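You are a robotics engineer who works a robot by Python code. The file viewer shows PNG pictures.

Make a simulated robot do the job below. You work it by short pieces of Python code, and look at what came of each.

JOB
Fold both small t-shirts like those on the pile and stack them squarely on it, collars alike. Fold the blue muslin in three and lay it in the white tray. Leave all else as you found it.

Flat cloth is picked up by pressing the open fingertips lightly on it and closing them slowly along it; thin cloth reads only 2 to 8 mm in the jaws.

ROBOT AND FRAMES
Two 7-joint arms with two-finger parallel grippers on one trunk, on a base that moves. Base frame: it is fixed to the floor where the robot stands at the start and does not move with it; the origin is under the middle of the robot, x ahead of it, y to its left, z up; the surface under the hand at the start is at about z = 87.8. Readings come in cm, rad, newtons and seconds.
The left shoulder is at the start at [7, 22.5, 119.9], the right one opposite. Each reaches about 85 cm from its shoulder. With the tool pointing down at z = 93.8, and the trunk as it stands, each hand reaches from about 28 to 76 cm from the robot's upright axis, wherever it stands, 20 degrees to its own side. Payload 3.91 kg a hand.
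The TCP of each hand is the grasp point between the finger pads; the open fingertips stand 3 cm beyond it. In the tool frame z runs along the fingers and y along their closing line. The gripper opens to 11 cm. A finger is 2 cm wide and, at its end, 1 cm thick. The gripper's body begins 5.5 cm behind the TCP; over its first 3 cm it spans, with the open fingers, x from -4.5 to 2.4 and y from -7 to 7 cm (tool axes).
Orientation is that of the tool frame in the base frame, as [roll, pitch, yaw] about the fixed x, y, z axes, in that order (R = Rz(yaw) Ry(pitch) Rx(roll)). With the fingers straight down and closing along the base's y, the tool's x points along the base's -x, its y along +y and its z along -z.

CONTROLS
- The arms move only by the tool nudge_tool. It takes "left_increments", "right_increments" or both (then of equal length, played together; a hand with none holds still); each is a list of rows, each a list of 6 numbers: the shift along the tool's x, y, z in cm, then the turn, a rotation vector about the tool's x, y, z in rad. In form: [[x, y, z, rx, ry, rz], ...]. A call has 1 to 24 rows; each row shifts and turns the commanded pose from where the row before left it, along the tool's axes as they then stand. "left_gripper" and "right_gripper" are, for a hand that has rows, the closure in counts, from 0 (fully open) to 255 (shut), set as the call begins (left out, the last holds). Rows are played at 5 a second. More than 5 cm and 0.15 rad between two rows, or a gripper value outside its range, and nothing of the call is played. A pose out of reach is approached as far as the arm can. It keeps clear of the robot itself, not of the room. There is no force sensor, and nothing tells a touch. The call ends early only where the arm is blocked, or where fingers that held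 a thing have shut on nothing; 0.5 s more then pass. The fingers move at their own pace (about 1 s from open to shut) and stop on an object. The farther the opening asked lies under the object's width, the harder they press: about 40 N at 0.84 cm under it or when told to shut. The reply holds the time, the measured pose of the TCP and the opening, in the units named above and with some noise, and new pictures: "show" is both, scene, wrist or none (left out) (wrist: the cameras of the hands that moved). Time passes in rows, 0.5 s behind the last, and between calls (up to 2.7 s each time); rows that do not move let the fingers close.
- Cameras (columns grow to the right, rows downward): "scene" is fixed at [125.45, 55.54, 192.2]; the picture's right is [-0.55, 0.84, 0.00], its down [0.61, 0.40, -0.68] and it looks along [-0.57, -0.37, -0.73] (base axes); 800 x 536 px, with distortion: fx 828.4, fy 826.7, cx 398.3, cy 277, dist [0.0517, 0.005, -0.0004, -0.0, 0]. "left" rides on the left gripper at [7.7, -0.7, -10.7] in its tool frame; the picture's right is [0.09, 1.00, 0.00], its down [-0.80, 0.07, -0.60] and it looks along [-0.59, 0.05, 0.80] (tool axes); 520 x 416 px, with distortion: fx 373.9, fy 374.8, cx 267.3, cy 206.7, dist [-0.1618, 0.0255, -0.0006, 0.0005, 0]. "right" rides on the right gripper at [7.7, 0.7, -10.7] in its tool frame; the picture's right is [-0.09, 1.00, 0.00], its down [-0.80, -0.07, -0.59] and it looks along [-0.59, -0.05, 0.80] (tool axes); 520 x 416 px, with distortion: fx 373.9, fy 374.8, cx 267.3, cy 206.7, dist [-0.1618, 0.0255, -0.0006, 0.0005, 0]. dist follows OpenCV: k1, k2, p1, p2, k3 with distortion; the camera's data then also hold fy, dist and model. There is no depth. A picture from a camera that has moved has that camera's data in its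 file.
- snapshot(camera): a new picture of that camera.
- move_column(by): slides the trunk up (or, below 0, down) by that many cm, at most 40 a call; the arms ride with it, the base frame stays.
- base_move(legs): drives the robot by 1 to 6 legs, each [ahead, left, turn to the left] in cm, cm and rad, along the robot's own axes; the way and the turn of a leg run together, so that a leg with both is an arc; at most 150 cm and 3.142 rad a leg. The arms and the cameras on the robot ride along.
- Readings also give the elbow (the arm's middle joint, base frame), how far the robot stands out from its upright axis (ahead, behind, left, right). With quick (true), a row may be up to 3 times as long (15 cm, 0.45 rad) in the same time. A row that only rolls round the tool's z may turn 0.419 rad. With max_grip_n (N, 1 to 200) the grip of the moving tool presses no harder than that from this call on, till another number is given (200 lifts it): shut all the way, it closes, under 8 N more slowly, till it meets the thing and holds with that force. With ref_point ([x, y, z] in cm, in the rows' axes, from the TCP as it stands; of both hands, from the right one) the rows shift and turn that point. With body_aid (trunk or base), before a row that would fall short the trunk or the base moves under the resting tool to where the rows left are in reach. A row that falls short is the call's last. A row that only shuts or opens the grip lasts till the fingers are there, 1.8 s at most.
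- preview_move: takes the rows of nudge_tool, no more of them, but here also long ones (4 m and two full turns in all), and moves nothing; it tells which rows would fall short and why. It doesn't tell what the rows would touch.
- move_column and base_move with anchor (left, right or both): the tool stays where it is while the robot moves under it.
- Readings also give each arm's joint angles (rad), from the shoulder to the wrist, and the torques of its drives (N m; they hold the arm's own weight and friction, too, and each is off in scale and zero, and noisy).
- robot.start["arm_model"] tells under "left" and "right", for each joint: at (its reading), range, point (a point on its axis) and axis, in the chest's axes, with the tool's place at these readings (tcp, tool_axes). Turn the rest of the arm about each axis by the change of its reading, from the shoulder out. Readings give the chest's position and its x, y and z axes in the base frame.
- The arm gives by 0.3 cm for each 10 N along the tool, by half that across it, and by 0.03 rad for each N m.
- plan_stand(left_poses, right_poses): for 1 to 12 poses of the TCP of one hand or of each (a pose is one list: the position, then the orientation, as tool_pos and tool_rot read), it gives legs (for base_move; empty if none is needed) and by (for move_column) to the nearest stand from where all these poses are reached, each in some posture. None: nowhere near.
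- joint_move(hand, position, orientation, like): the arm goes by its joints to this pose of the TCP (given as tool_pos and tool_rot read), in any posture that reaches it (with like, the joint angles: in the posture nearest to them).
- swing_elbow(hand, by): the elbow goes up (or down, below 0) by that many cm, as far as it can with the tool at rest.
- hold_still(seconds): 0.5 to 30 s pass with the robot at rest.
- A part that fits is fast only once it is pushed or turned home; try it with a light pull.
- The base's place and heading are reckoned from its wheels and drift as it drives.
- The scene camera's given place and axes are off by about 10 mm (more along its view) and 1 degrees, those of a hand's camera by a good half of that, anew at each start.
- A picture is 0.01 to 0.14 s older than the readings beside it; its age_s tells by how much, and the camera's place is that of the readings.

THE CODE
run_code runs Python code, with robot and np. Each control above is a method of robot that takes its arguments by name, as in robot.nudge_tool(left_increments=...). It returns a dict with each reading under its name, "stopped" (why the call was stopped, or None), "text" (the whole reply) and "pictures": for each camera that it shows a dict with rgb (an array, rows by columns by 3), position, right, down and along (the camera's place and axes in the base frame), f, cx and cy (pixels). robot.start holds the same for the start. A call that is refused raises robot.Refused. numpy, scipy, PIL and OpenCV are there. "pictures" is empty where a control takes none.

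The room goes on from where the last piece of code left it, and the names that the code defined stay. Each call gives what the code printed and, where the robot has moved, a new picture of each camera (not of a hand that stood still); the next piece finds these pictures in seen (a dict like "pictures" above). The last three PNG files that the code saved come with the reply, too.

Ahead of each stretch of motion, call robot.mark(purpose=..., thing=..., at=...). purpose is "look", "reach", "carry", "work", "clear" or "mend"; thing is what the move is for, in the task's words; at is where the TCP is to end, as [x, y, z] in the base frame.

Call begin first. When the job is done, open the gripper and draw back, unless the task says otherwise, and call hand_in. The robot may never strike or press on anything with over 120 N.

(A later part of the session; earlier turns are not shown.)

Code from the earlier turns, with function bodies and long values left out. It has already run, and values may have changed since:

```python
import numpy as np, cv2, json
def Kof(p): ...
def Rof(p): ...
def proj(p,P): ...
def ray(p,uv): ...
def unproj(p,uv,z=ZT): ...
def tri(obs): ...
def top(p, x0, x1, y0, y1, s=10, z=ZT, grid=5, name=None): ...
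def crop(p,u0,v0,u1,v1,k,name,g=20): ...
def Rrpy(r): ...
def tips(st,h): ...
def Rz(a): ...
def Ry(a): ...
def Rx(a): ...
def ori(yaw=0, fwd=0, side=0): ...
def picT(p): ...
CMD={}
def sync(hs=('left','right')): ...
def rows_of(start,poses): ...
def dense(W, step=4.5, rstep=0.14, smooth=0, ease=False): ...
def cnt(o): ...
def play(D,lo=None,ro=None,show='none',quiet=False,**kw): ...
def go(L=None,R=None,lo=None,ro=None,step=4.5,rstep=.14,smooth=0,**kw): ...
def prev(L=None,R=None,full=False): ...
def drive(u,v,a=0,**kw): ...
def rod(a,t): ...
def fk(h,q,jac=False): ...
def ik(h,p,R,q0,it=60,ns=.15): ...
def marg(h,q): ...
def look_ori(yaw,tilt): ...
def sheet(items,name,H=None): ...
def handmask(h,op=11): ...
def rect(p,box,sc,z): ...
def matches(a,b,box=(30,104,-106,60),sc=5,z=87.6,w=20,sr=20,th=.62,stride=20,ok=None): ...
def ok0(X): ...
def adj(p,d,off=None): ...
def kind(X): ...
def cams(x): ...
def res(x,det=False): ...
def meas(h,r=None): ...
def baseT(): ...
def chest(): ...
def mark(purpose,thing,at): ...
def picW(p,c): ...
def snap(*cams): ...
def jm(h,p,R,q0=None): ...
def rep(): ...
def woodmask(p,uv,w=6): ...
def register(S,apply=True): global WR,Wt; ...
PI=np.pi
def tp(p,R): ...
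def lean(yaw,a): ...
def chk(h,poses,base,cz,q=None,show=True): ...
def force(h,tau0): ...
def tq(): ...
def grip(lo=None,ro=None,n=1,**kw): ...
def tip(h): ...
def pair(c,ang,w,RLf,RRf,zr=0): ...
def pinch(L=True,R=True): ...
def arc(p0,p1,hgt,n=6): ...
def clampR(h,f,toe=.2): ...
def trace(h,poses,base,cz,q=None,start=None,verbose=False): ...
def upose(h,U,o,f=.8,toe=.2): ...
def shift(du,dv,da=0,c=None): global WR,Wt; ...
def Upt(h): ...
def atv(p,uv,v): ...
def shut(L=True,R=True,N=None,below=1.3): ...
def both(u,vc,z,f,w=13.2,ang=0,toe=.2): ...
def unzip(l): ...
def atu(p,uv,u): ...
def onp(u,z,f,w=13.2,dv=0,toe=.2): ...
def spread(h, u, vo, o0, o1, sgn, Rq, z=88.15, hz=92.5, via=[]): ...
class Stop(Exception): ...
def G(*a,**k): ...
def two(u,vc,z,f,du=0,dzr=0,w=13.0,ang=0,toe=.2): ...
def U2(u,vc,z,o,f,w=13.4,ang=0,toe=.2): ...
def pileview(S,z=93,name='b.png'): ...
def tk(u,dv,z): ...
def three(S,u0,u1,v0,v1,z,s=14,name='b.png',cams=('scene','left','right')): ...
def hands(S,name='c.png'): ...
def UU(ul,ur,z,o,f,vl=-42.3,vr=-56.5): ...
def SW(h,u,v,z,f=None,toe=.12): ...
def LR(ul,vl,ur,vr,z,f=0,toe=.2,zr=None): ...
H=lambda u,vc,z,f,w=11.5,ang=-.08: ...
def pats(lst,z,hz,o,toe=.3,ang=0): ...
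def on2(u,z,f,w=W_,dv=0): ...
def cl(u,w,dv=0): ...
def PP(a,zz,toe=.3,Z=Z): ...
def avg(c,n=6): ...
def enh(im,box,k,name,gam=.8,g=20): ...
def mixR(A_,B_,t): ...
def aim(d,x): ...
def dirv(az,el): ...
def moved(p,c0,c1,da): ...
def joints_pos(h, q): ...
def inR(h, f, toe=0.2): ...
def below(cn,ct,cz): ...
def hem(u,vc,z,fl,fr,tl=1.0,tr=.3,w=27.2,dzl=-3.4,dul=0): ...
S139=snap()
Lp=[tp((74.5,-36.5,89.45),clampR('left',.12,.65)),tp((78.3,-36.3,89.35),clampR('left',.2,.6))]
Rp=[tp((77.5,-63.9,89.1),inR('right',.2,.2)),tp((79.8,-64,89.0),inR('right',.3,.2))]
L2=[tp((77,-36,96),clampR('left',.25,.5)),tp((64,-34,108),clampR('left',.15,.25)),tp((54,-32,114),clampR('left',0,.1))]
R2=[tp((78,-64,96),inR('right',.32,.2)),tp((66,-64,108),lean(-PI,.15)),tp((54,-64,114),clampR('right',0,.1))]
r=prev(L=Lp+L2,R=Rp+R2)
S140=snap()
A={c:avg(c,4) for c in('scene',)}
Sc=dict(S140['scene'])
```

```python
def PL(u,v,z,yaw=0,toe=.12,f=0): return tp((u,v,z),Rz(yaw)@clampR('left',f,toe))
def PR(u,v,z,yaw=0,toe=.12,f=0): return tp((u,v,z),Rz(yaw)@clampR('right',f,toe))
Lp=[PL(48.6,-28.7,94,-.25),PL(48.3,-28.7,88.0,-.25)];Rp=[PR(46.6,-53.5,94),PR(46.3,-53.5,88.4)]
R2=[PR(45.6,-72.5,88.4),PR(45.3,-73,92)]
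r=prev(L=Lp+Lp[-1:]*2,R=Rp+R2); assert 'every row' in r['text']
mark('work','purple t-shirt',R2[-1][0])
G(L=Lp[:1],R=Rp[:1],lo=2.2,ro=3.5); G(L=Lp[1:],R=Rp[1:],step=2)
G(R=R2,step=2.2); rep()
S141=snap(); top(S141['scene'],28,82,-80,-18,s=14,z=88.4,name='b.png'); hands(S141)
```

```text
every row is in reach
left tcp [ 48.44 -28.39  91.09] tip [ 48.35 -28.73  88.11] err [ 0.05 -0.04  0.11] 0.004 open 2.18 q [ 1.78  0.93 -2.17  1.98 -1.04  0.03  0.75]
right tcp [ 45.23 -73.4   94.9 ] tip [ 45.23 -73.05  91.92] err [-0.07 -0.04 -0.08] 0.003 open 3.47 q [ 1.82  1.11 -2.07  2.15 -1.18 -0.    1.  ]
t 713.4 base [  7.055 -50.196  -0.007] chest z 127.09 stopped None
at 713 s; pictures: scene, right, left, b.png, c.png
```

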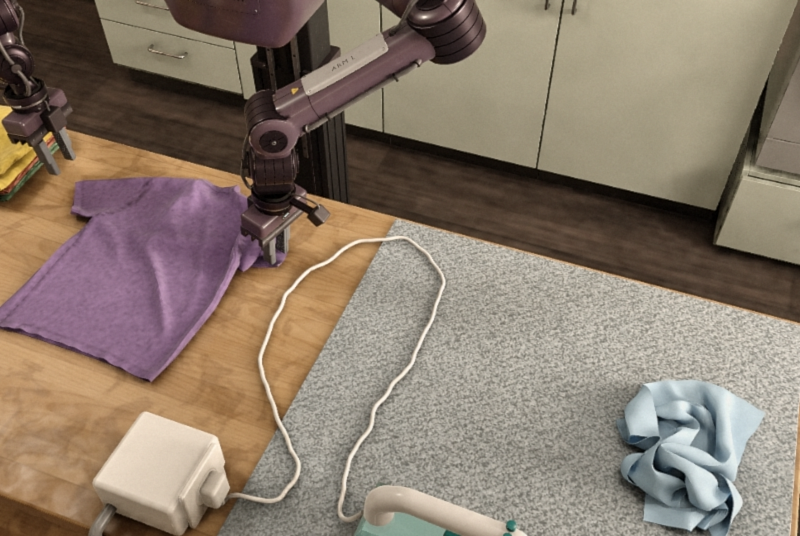

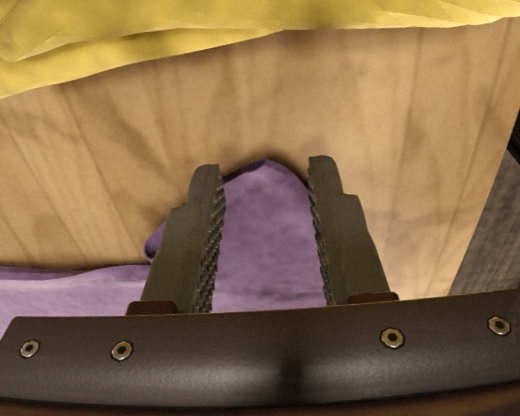

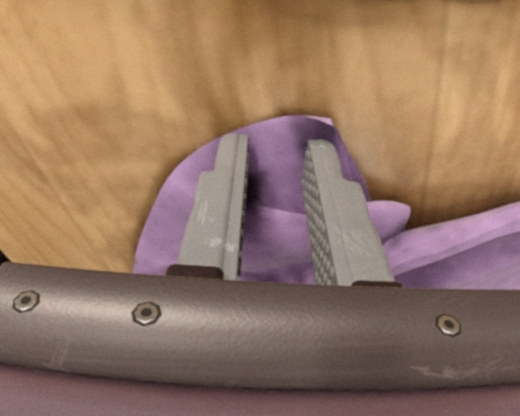

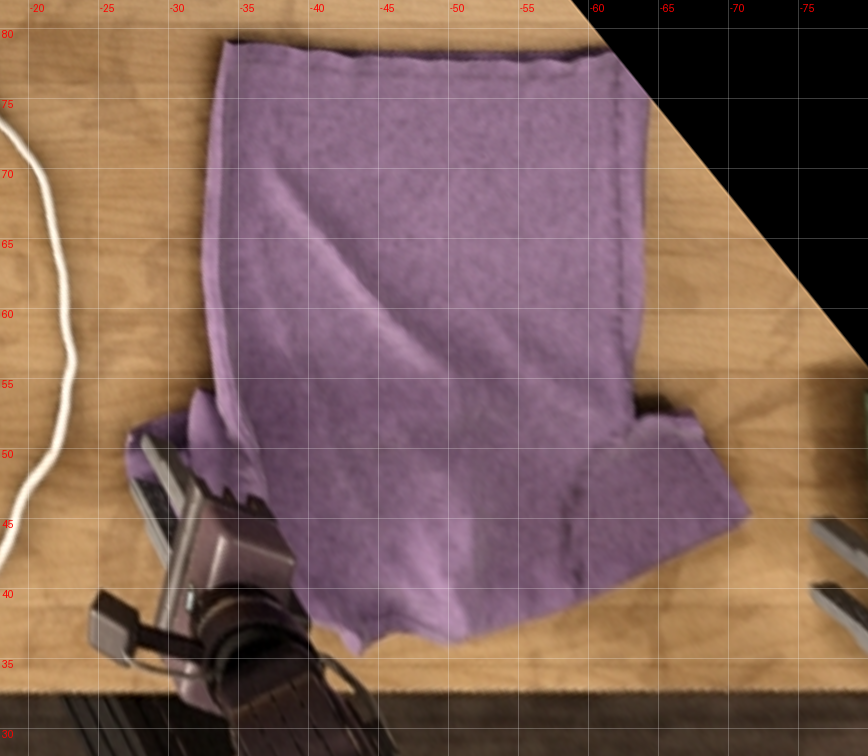

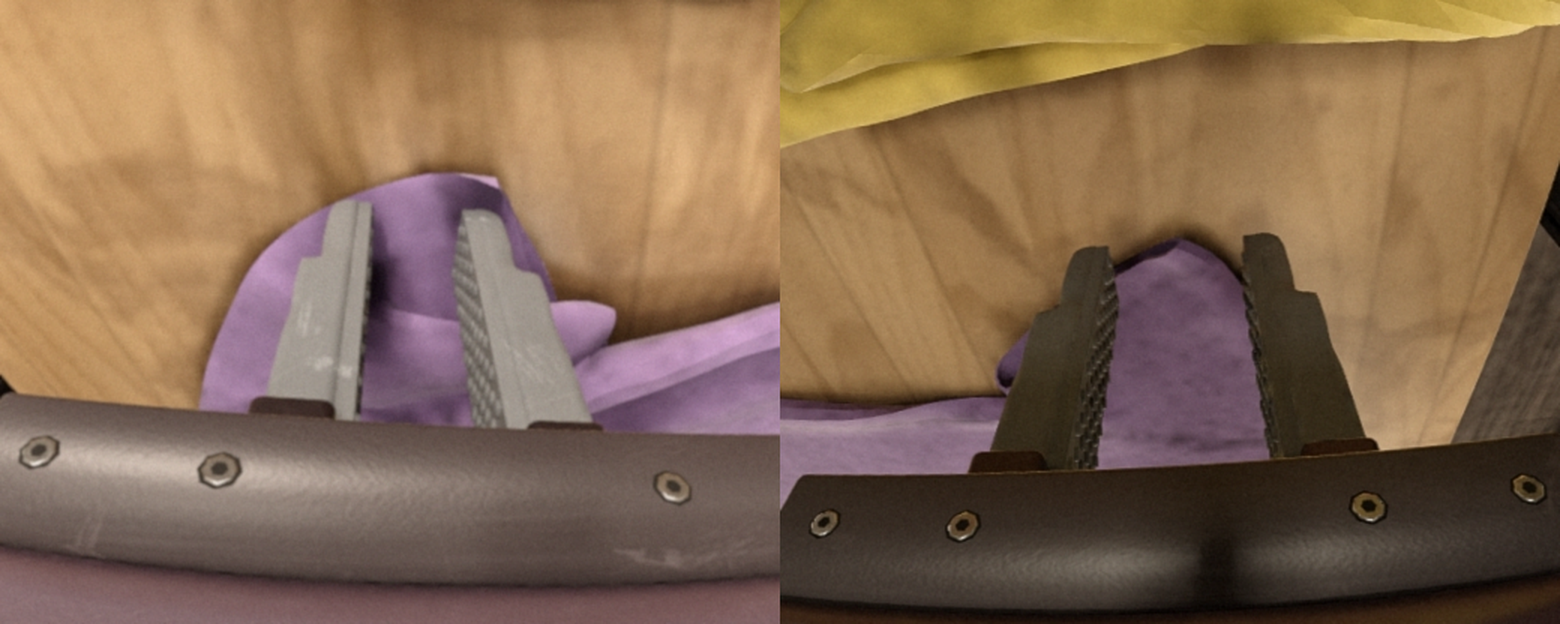

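```python
Rp=[PR(46.3,-68,91),PR(46.3,-67.8,88.0)]
L2=[PL(45.5,-27,88.0,.05),PL(41.8,-26.0,88.0,.38)];R2=[PR(44.8,-68.9,88.0),PR(42.3,-69.7,88.0)]
r=prev(L=[CMD['left']]*2+L2,R=Rp+R2); assert 'every row' in r['text']
mark('work','purple t-shirt',L2[-1][0])
G(R=Rp,ro=2.2,step=2.5)
G(L=L2,R=R2,step=1.3,rstep=.09); rep()
S142=snap(); top(S142['scene'],26,82,-80,-18,s=14,z=88.4,name='b.png'); hands(S142)
```

```text
every row is in reach
left tcp [ 41.69 -25.61  91.1 ] tip [ 41.82 -25.94  88.12] err [0.02 0.06 0.12] 0.003 open 2.18 q [ 1.69  1.23 -2.1   2.24 -1.09 -0.2   1.32]
right tcp [ 42.33 -70.05  91.05] tip [ 42.35 -69.69  88.07] err [0.03 0.01 0.07] 0.006 open 2.18 q [ 1.69  1.03 -2.1   2.2  -1.07 -0.15  1.09]
t 716.6 base [  7.055 -50.196  -0.007] chest z 127.25 stopped None
at 717 s; pictures: scene, right, left, b.png, c.png
```

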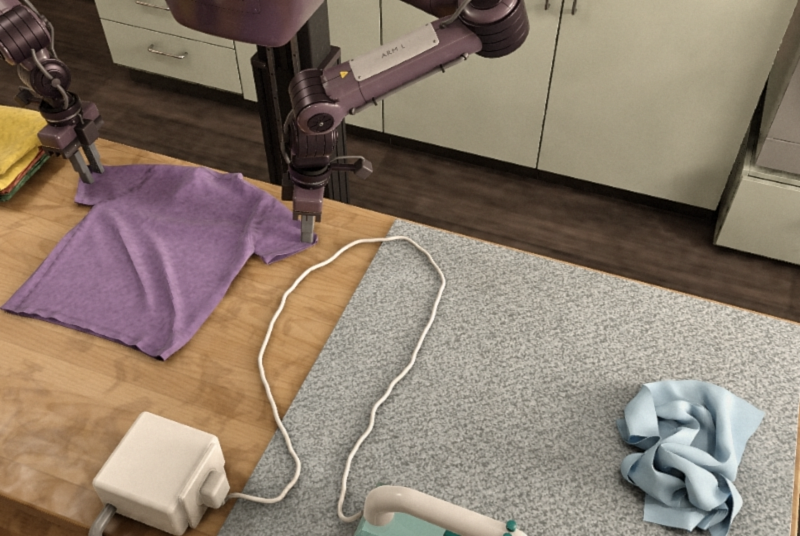

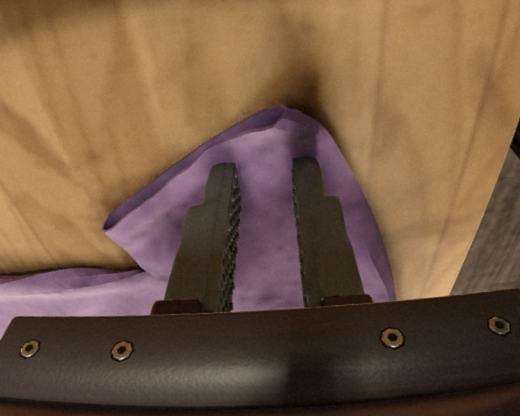

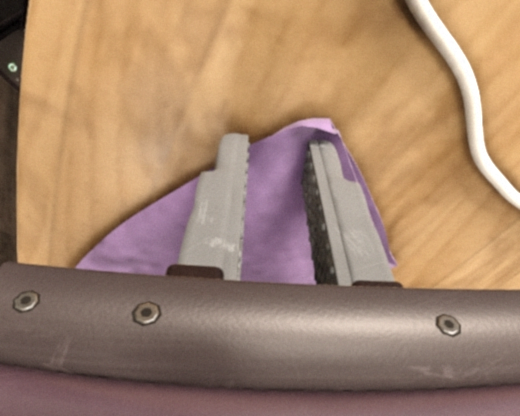

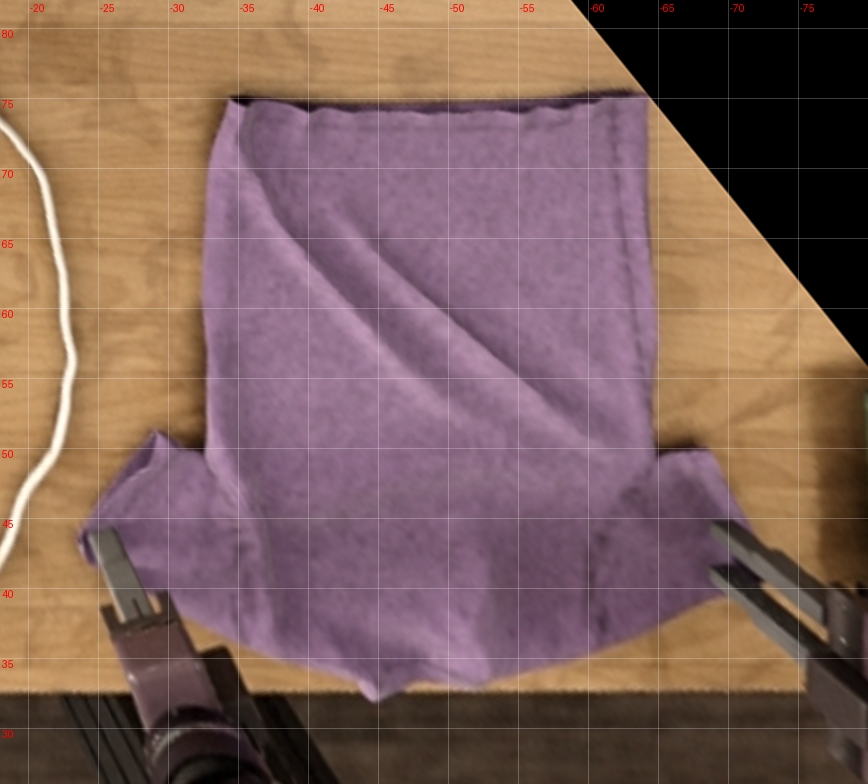

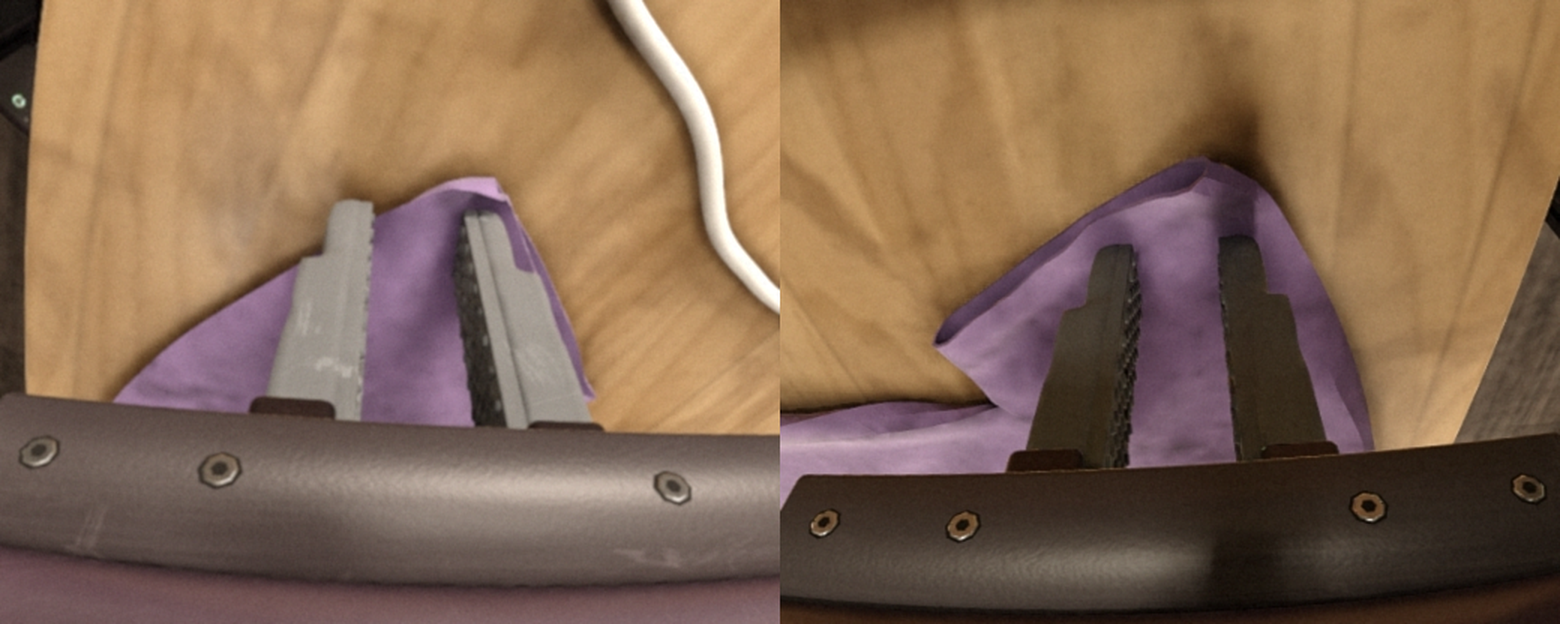

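```python
mark('reach','purple t-shirt',(44,-25,99))
G(L=[PL(42,-26,93,.5),tp((44,-28,104),lean(-.55,0))],R=[PR(42.5,-69.5,93),tp((52,-64,104),lean(-PI-.7,0))],lo=3.2,ro=3.2,step=4.5,smooth=1)
drive(7.9,-54.4,.41)
RLp=lean(0,-.03); RRp=lean(-PI,.2)
Lp=[tp((44,-25.3,99),RLp)];Rp=[tp((71.5,-35,99),RRp)]
r=prev(L=Lp,R=Rp); assert 'every row' in r['text']
G(L=Lp,R=Rp); rep()
S143=snap(); top(S143['left'],30,62,-48,-16,s=20,z=88.2,name='_0.png');top(S143['right'],50,82,-55,-23,s=20,z=88.2,name='_1.png');top(S143['scene'],26,82,-80,-18,s=11,z=88.4,name='_2.png');sheet(['_0.png','_1.png','_2.png'],'b.png')
```

```text
left tcp [ 32.52 -19.1  106.97] tip [ 32.52 -19.11 103.97] err [0. 0. 0.] 0.0 open 3.16 q [ 2.3   0.99 -2.14  2.31 -1.35  0.32  2.26]
right tcp [ 54.56 -48.77 106.87] tip [ 54.57 -48.77 103.87] err [0. 0. 0.] 0.0 open 3.16 q [ 2.15  0.6  -2.06  1.96 -1.25  0.37  0.43]
t 721.2 base [  8.284 -54.154   0.419] chest z 127.11 stopped None
every row is in reach
left tcp [ 44.   -25.22 102.  ] tip [ 44.1  -25.21  99.  ] err [0.09 0.08 0.  ] 0.007 open 3.16 q [ 2.04  0.55 -2.09  1.96 -1.17  0.24  2.52]
right tcp [ 70.92 -35.   101.98] tip [ 71.51 -34.99  99.04] err [0.02 0.   0.04] 0.002 open 3.16 q [ 1.88  0.03 -2.24  0.99 -1.13  0.41 -0.15]
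t 723.5 base [  8.272 -54.161   0.419] chest z 127.03 stopped None
at 724 s; pictures: scene, right, left, _1.png, _2.png, b.png
```

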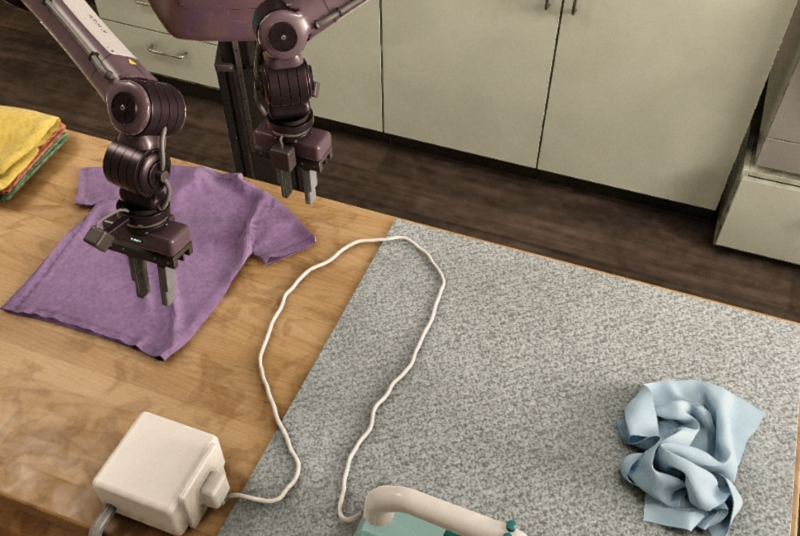

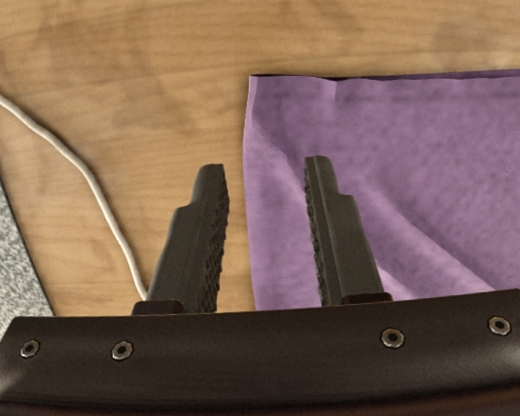

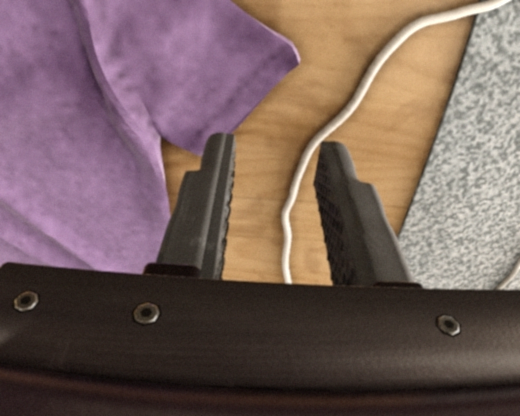

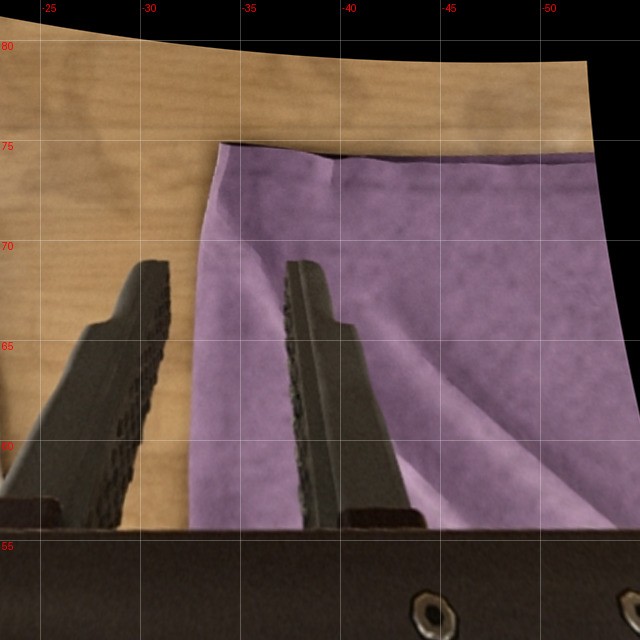

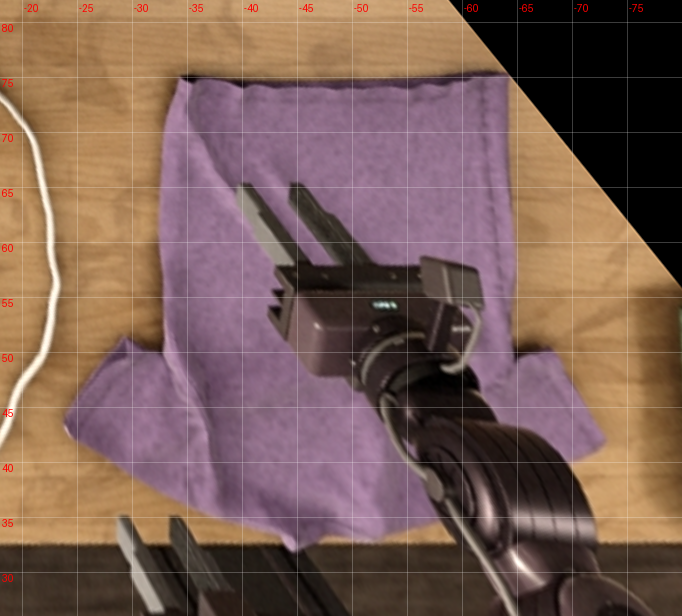

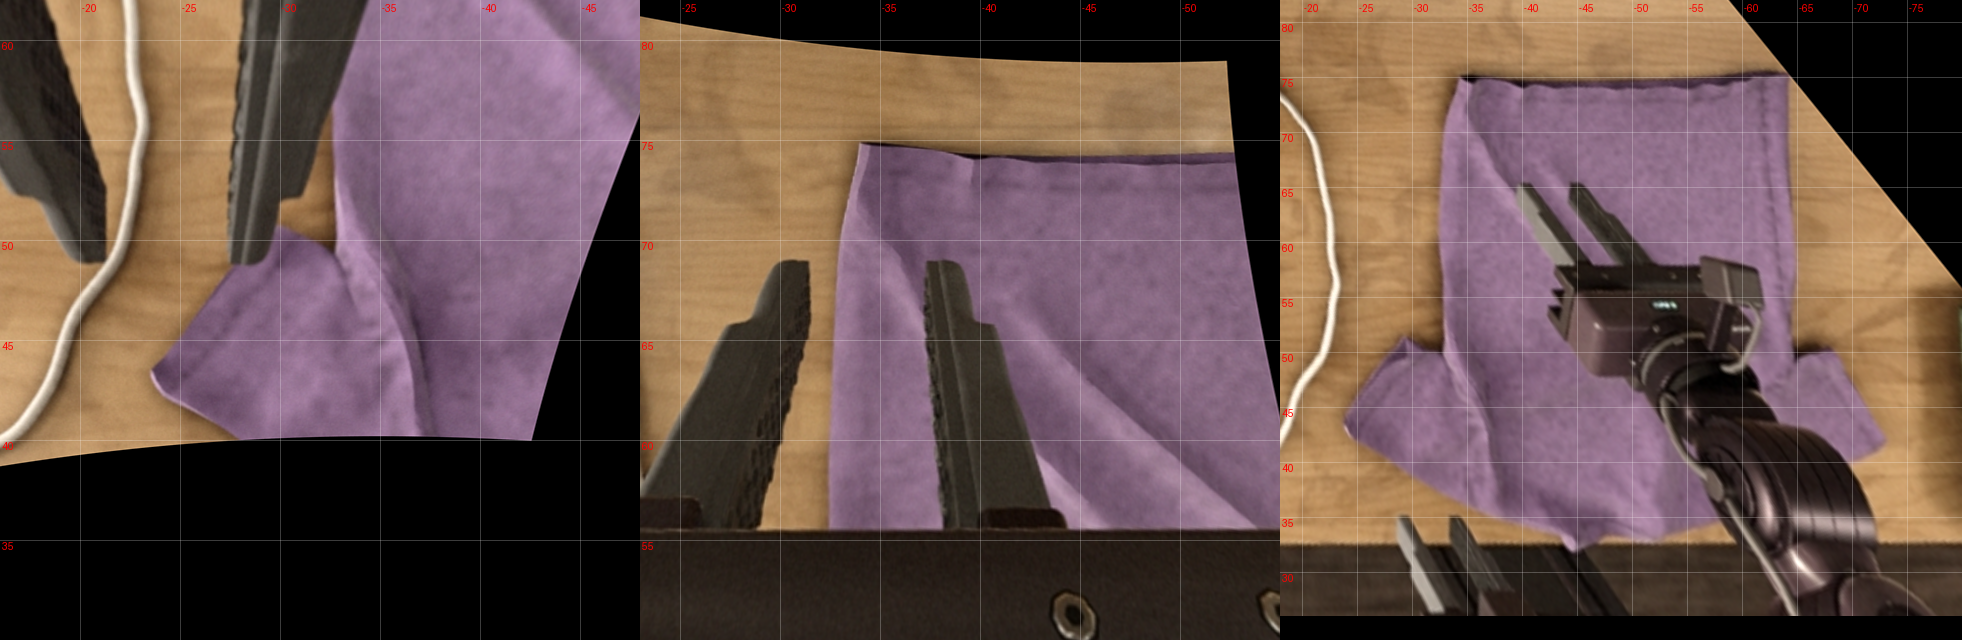

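```python
pl=np.array([43.4,-25.05,87.78]); pr=np.array([72.2,-34.65,87.98])
mark('reach','purple t-shirt',pl+[0,0,3])
G(L=[tp(pl+[0,0,2.5],RLp)],R=[tp(pr+[0,0,2.5],RRp)]); G(L=[tp(pl,RLp)],R=[tp(pr,RRp)],step=1.3)
shut(N=9,below=.6)
S144=snap(); hands(S144)
el_=np.array([43.4,-53.3,89.3]); er_=np.array([72.2,-44.2,89.5])
aL=arc(pl,el_,10.5,8); aR=arc(pr,er_,3.4,8)
r=prev(L=[tp(p,RLp) for p in aL],R=[tp(p,RRp) for p in aR]); trace('left',[tp(p,RLp) for p in aL],baseT(),127)
```

```text
left tcp [ 43.52 -25.06  91.01] tip [ 43.62 -25.06  88.01] err [ 0.21 -0.01  0.23] 0.005 open 0.31 q [ 1.8   0.5  -2.2   1.86 -1.    0.02  2.47]
right tcp [ 71.67 -34.59  91.08] tip [ 72.27 -34.58  88.14] err [0.07 0.06 0.16] 0.004 open 0.31 q [ 1.59 -0.04 -2.2   0.74 -1.07  0.27 -0.26]
t 728.3 base [  8.281 -54.164   0.419] chest z 127.24 stopped None
every row is in reach
left 0.34(j5) 0.29(j5) 0.27(j7) 0.13(j7) 0.03(j7) X1(j7) X1(j7) 0.03(j7)
at 728 s; pictures: scene, right, left, c.png
```

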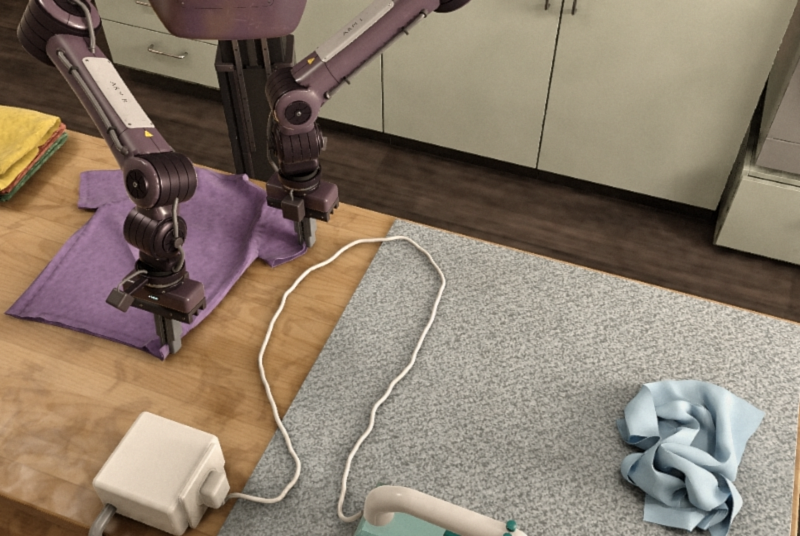

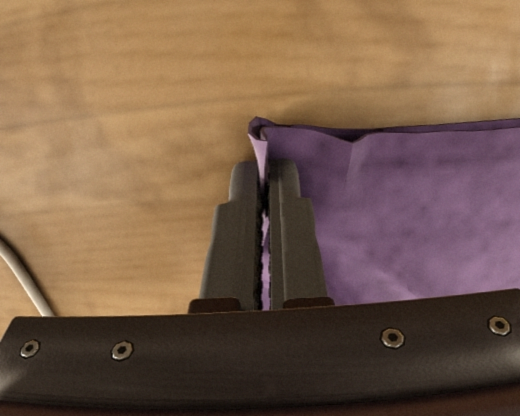

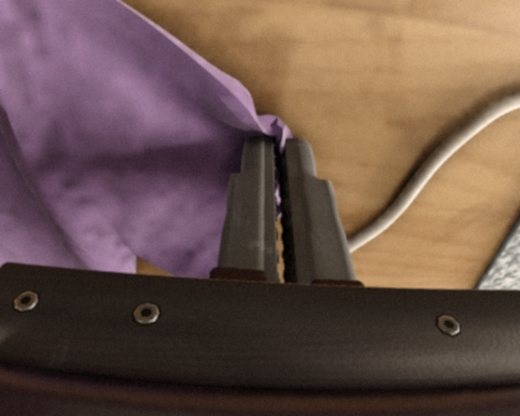

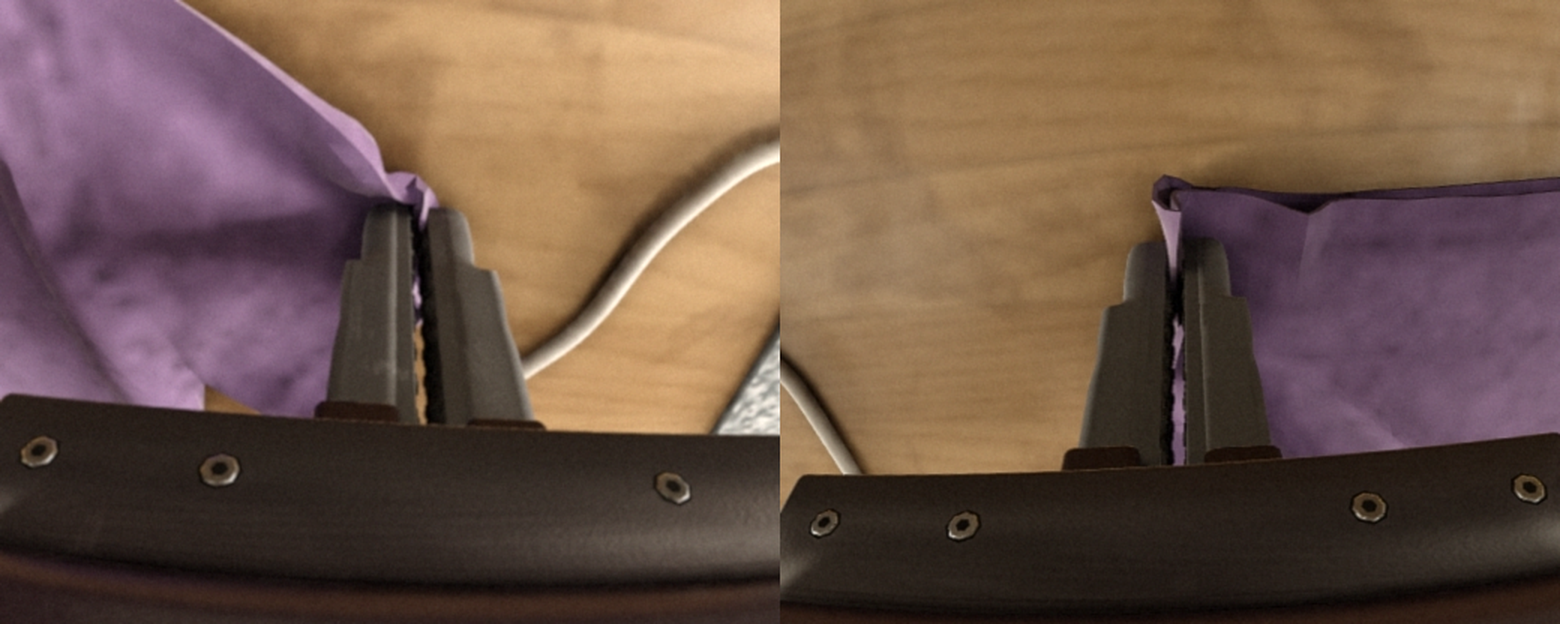

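```python
top(S143['scene'],28,80,-78,-18,s=14,z=88.4,name='_0.png');top(S144['scene'],28,80,-78,-18,s=14,z=88.4,name='_1.png');sheet(['_0.png','_1.png'],'b.png')
```

```text
at 728 s; pictures: _0.png, _1.png, b.png
```

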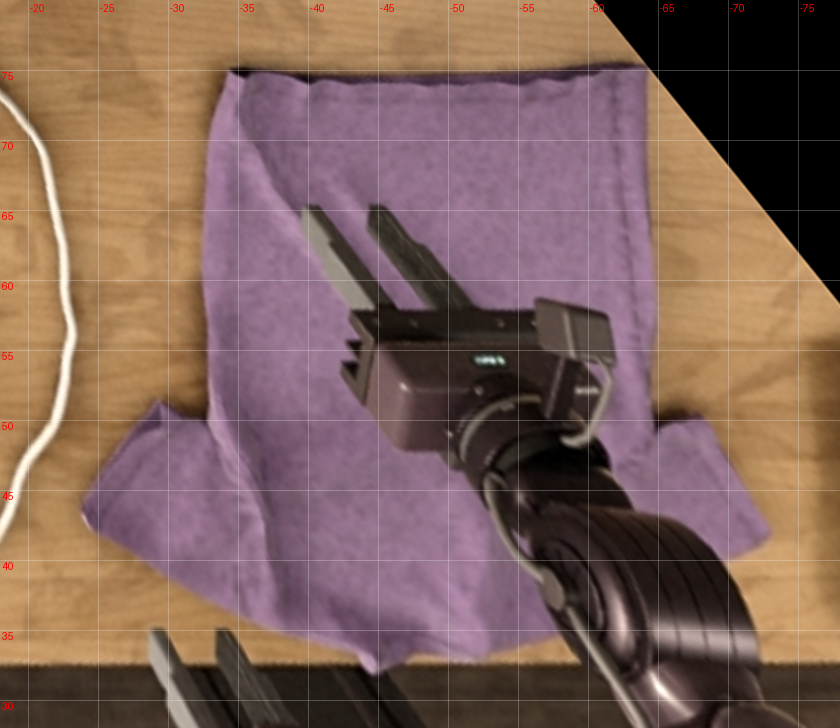

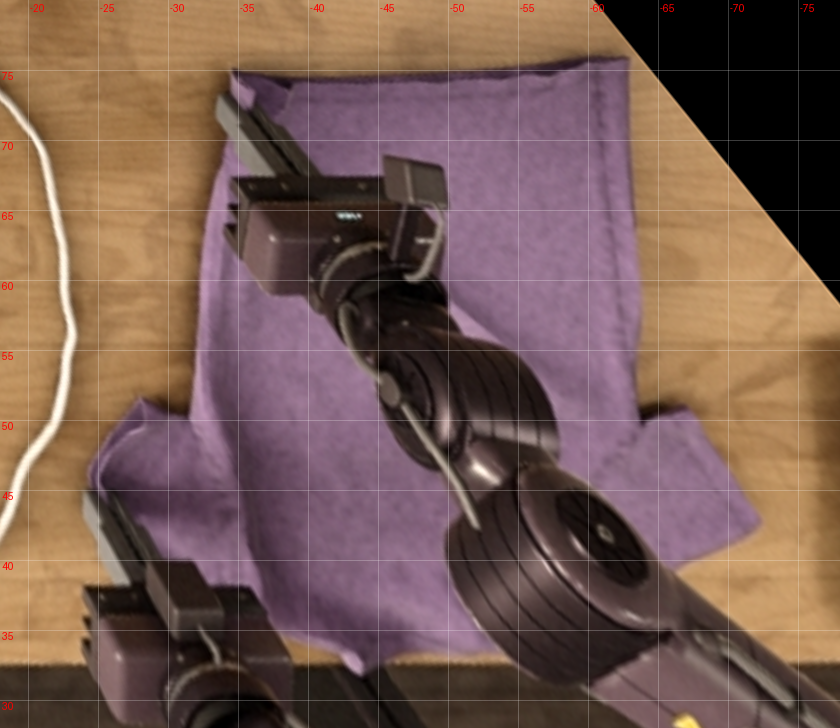

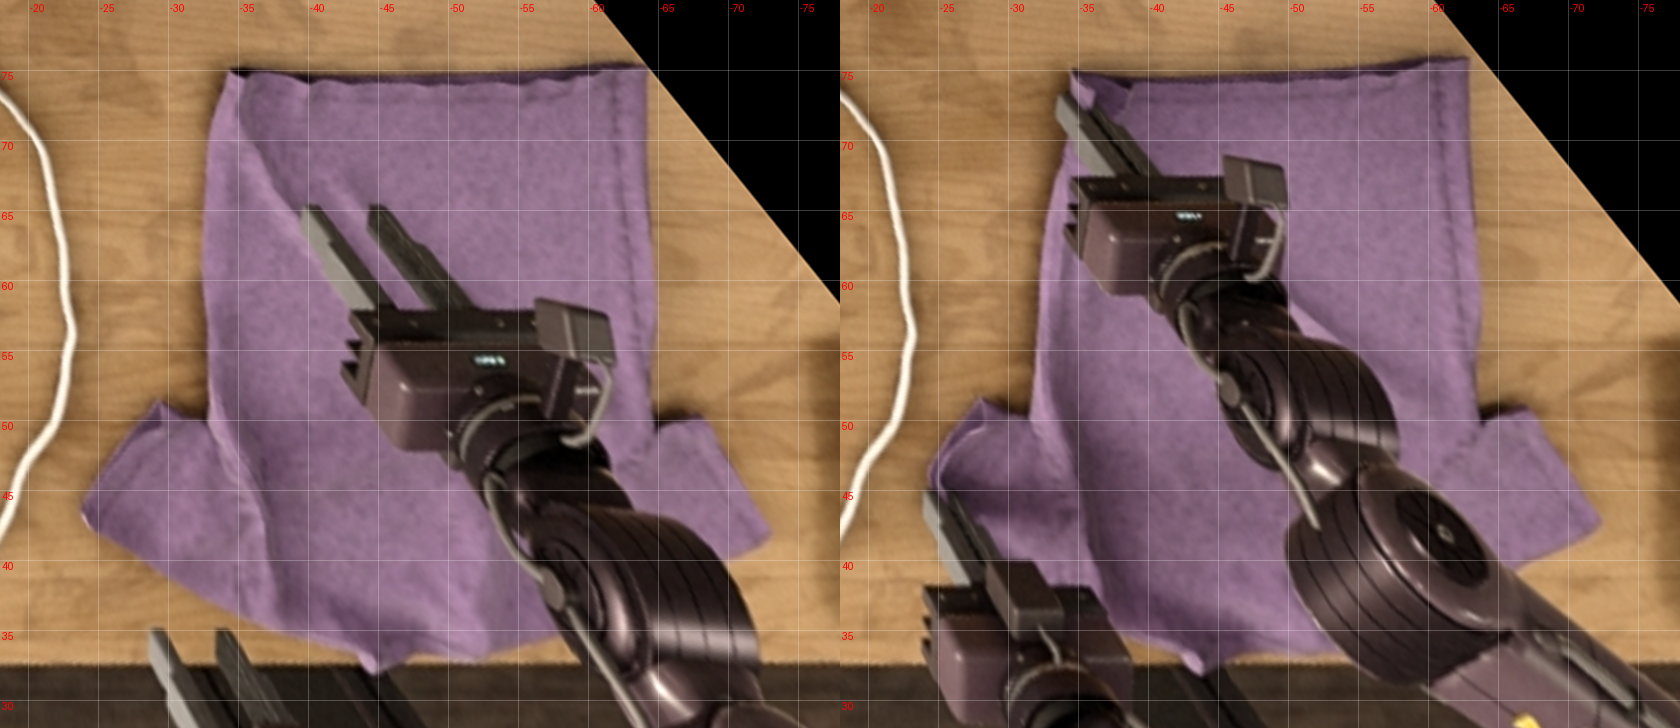

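```python
el_=np.array([43.2,-52.4,89.4]); er_=np.array([72.0,-43.3,89.6])
aL=arc(pl,el_,10.5,8); aR=arc(pr,er_,3.4,8)
Lp=[tp(p,lean(-.2*(i+1)/8,-.03)) for i,p in enumerate(aL)];Rp=[tp(p,RRp) for p in aR]
r=prev(L=Lp,R=Rp); assert 'every row' in r['text']
mark('work','purple t-shirt',Lp[-1][0])
G(L=Lp,R=Rp,step=3.2,max_grip_n=25); rep()
S145=snap(); hands(S145); top(S145['scene'],28,80,-78,-18,s=16,z=88.6,name='b.png')
```

```text
every row is in reach
left tcp [ 43.22 -52.35  92.4 ] tip [ 43.31 -52.38  89.4 ] err [0.11 0.04 0.  ] 0.007 open 0.24 q [ 1.69 -0.22 -1.94  1.66 -1.15  0.05  2.82]
right tcp [ 71.46 -43.31  92.52] tip [ 72.04 -43.3   89.58] err [ 0.06 -0.01 -0.02] 0.005 open 0.31 q [ 1.7   0.3  -2.15  1.19 -1.06  0.12 -0.22]
t 731.8 base [  8.272 -54.161   0.419] chest z 127.22 stopped None
at 732 s; pictures: scene, right, left, c.png, b.png
```

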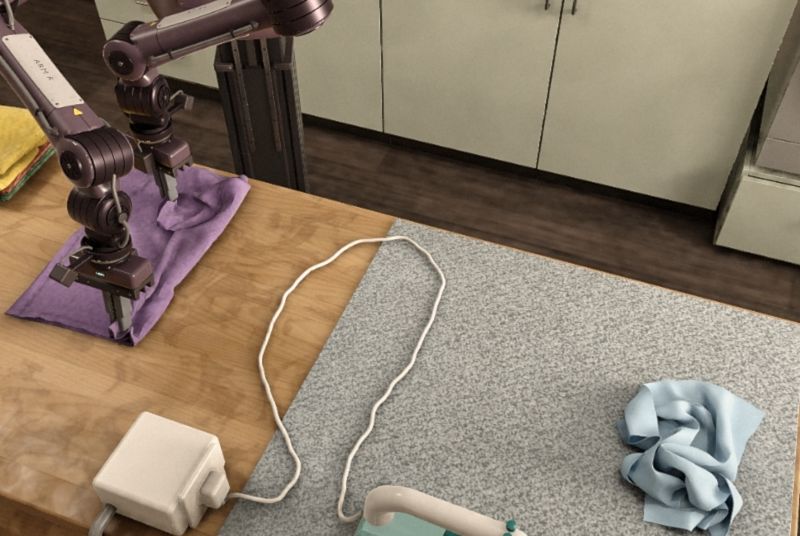

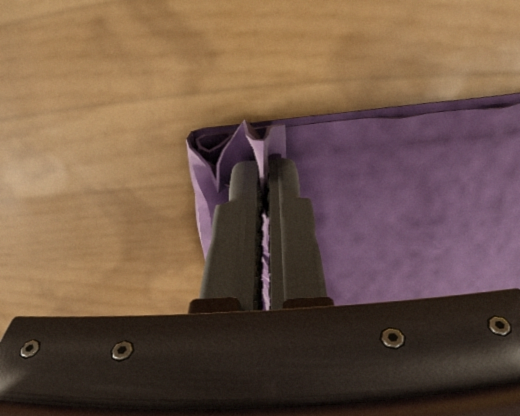

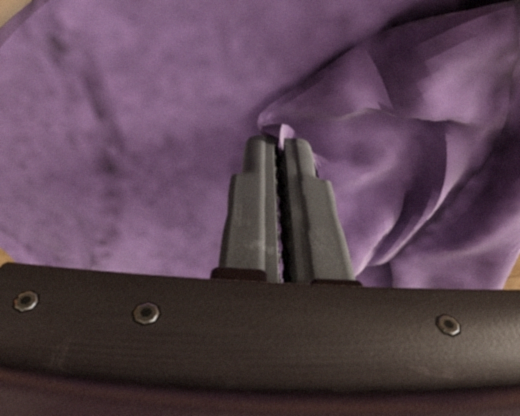

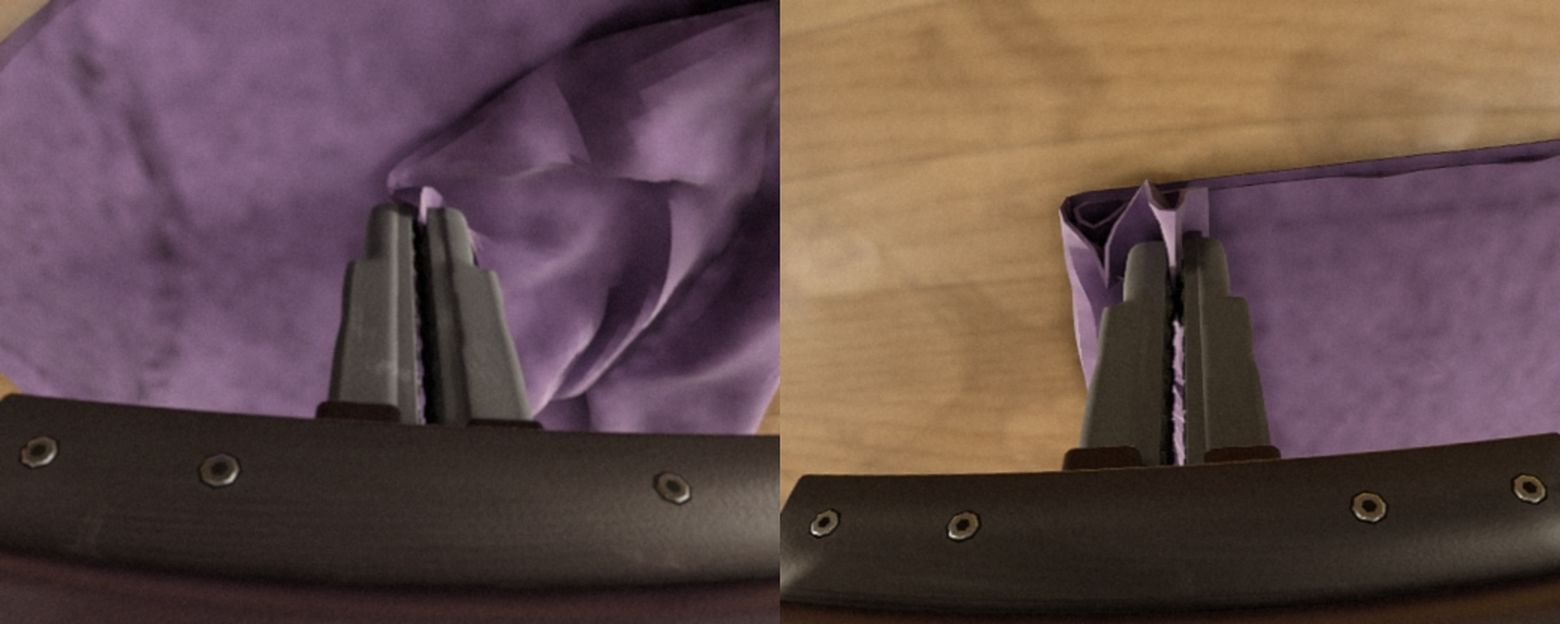

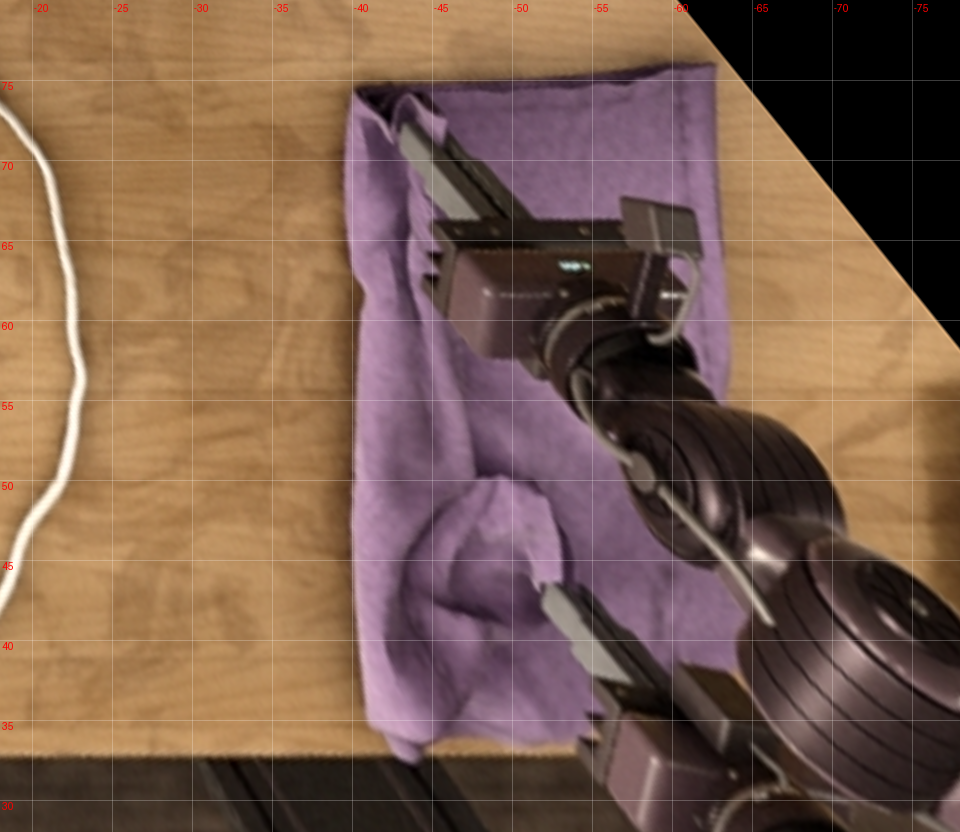

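```python
RL1=lean(-.2,-.03)
mark('clear','purple t-shirt',(44,-50,104))
grip(2.3,2.3,n=2,max_grip_n=200,quiet=True)
Lp=[tp((43.3,-54,88.85),RL1),tp((43.4,-57.2,88.75),RL1),tp((43.5,-57.5,93),RL1),tp((44,-48,104),lean(-.5,-.03))]
Rp=[tp((72,-44.6,89.1),RRp),tp((72,-47.5,89.0),RRp),tp((72,-48,93),RRp),tp((68,-55,104),lean(-PI-.3,.15))]
r=prev(L=Lp,R=Rp); assert 'every row' in r['text']
G(L=Lp[:2],R=Rp[:2],step=1.5); G(L=Lp[2:],R=Rp[2:],smooth=1); rep()
S146=snap(); three(S146,28,80,-78,-32,88.8,s=13); hands(S146)
```

```text
every row is in reach
left tcp [ 43.9  -47.98 107.03] tip [ 43.99 -48.02 104.03] err [-0.02 -0.03  0.03] 0.004 open 2.35 q [ 2.05 -0.01 -1.77  1.83 -1.23  0.38  2.52]
right tcp [ 67.55 -54.81 107.06] tip [ 67.99 -54.94 104.1 ] err [-0.02  0.06  0.09] 0.004 open 2.28 q [ 2.11  0.68 -2.14  1.66 -1.33  0.24  0.07]
t 737.0 base [  8.272 -54.161   0.419] chest z 127.08 stopped None
at 737 s; pictures: scene, right, left, _right.png, b.png, c.png
```

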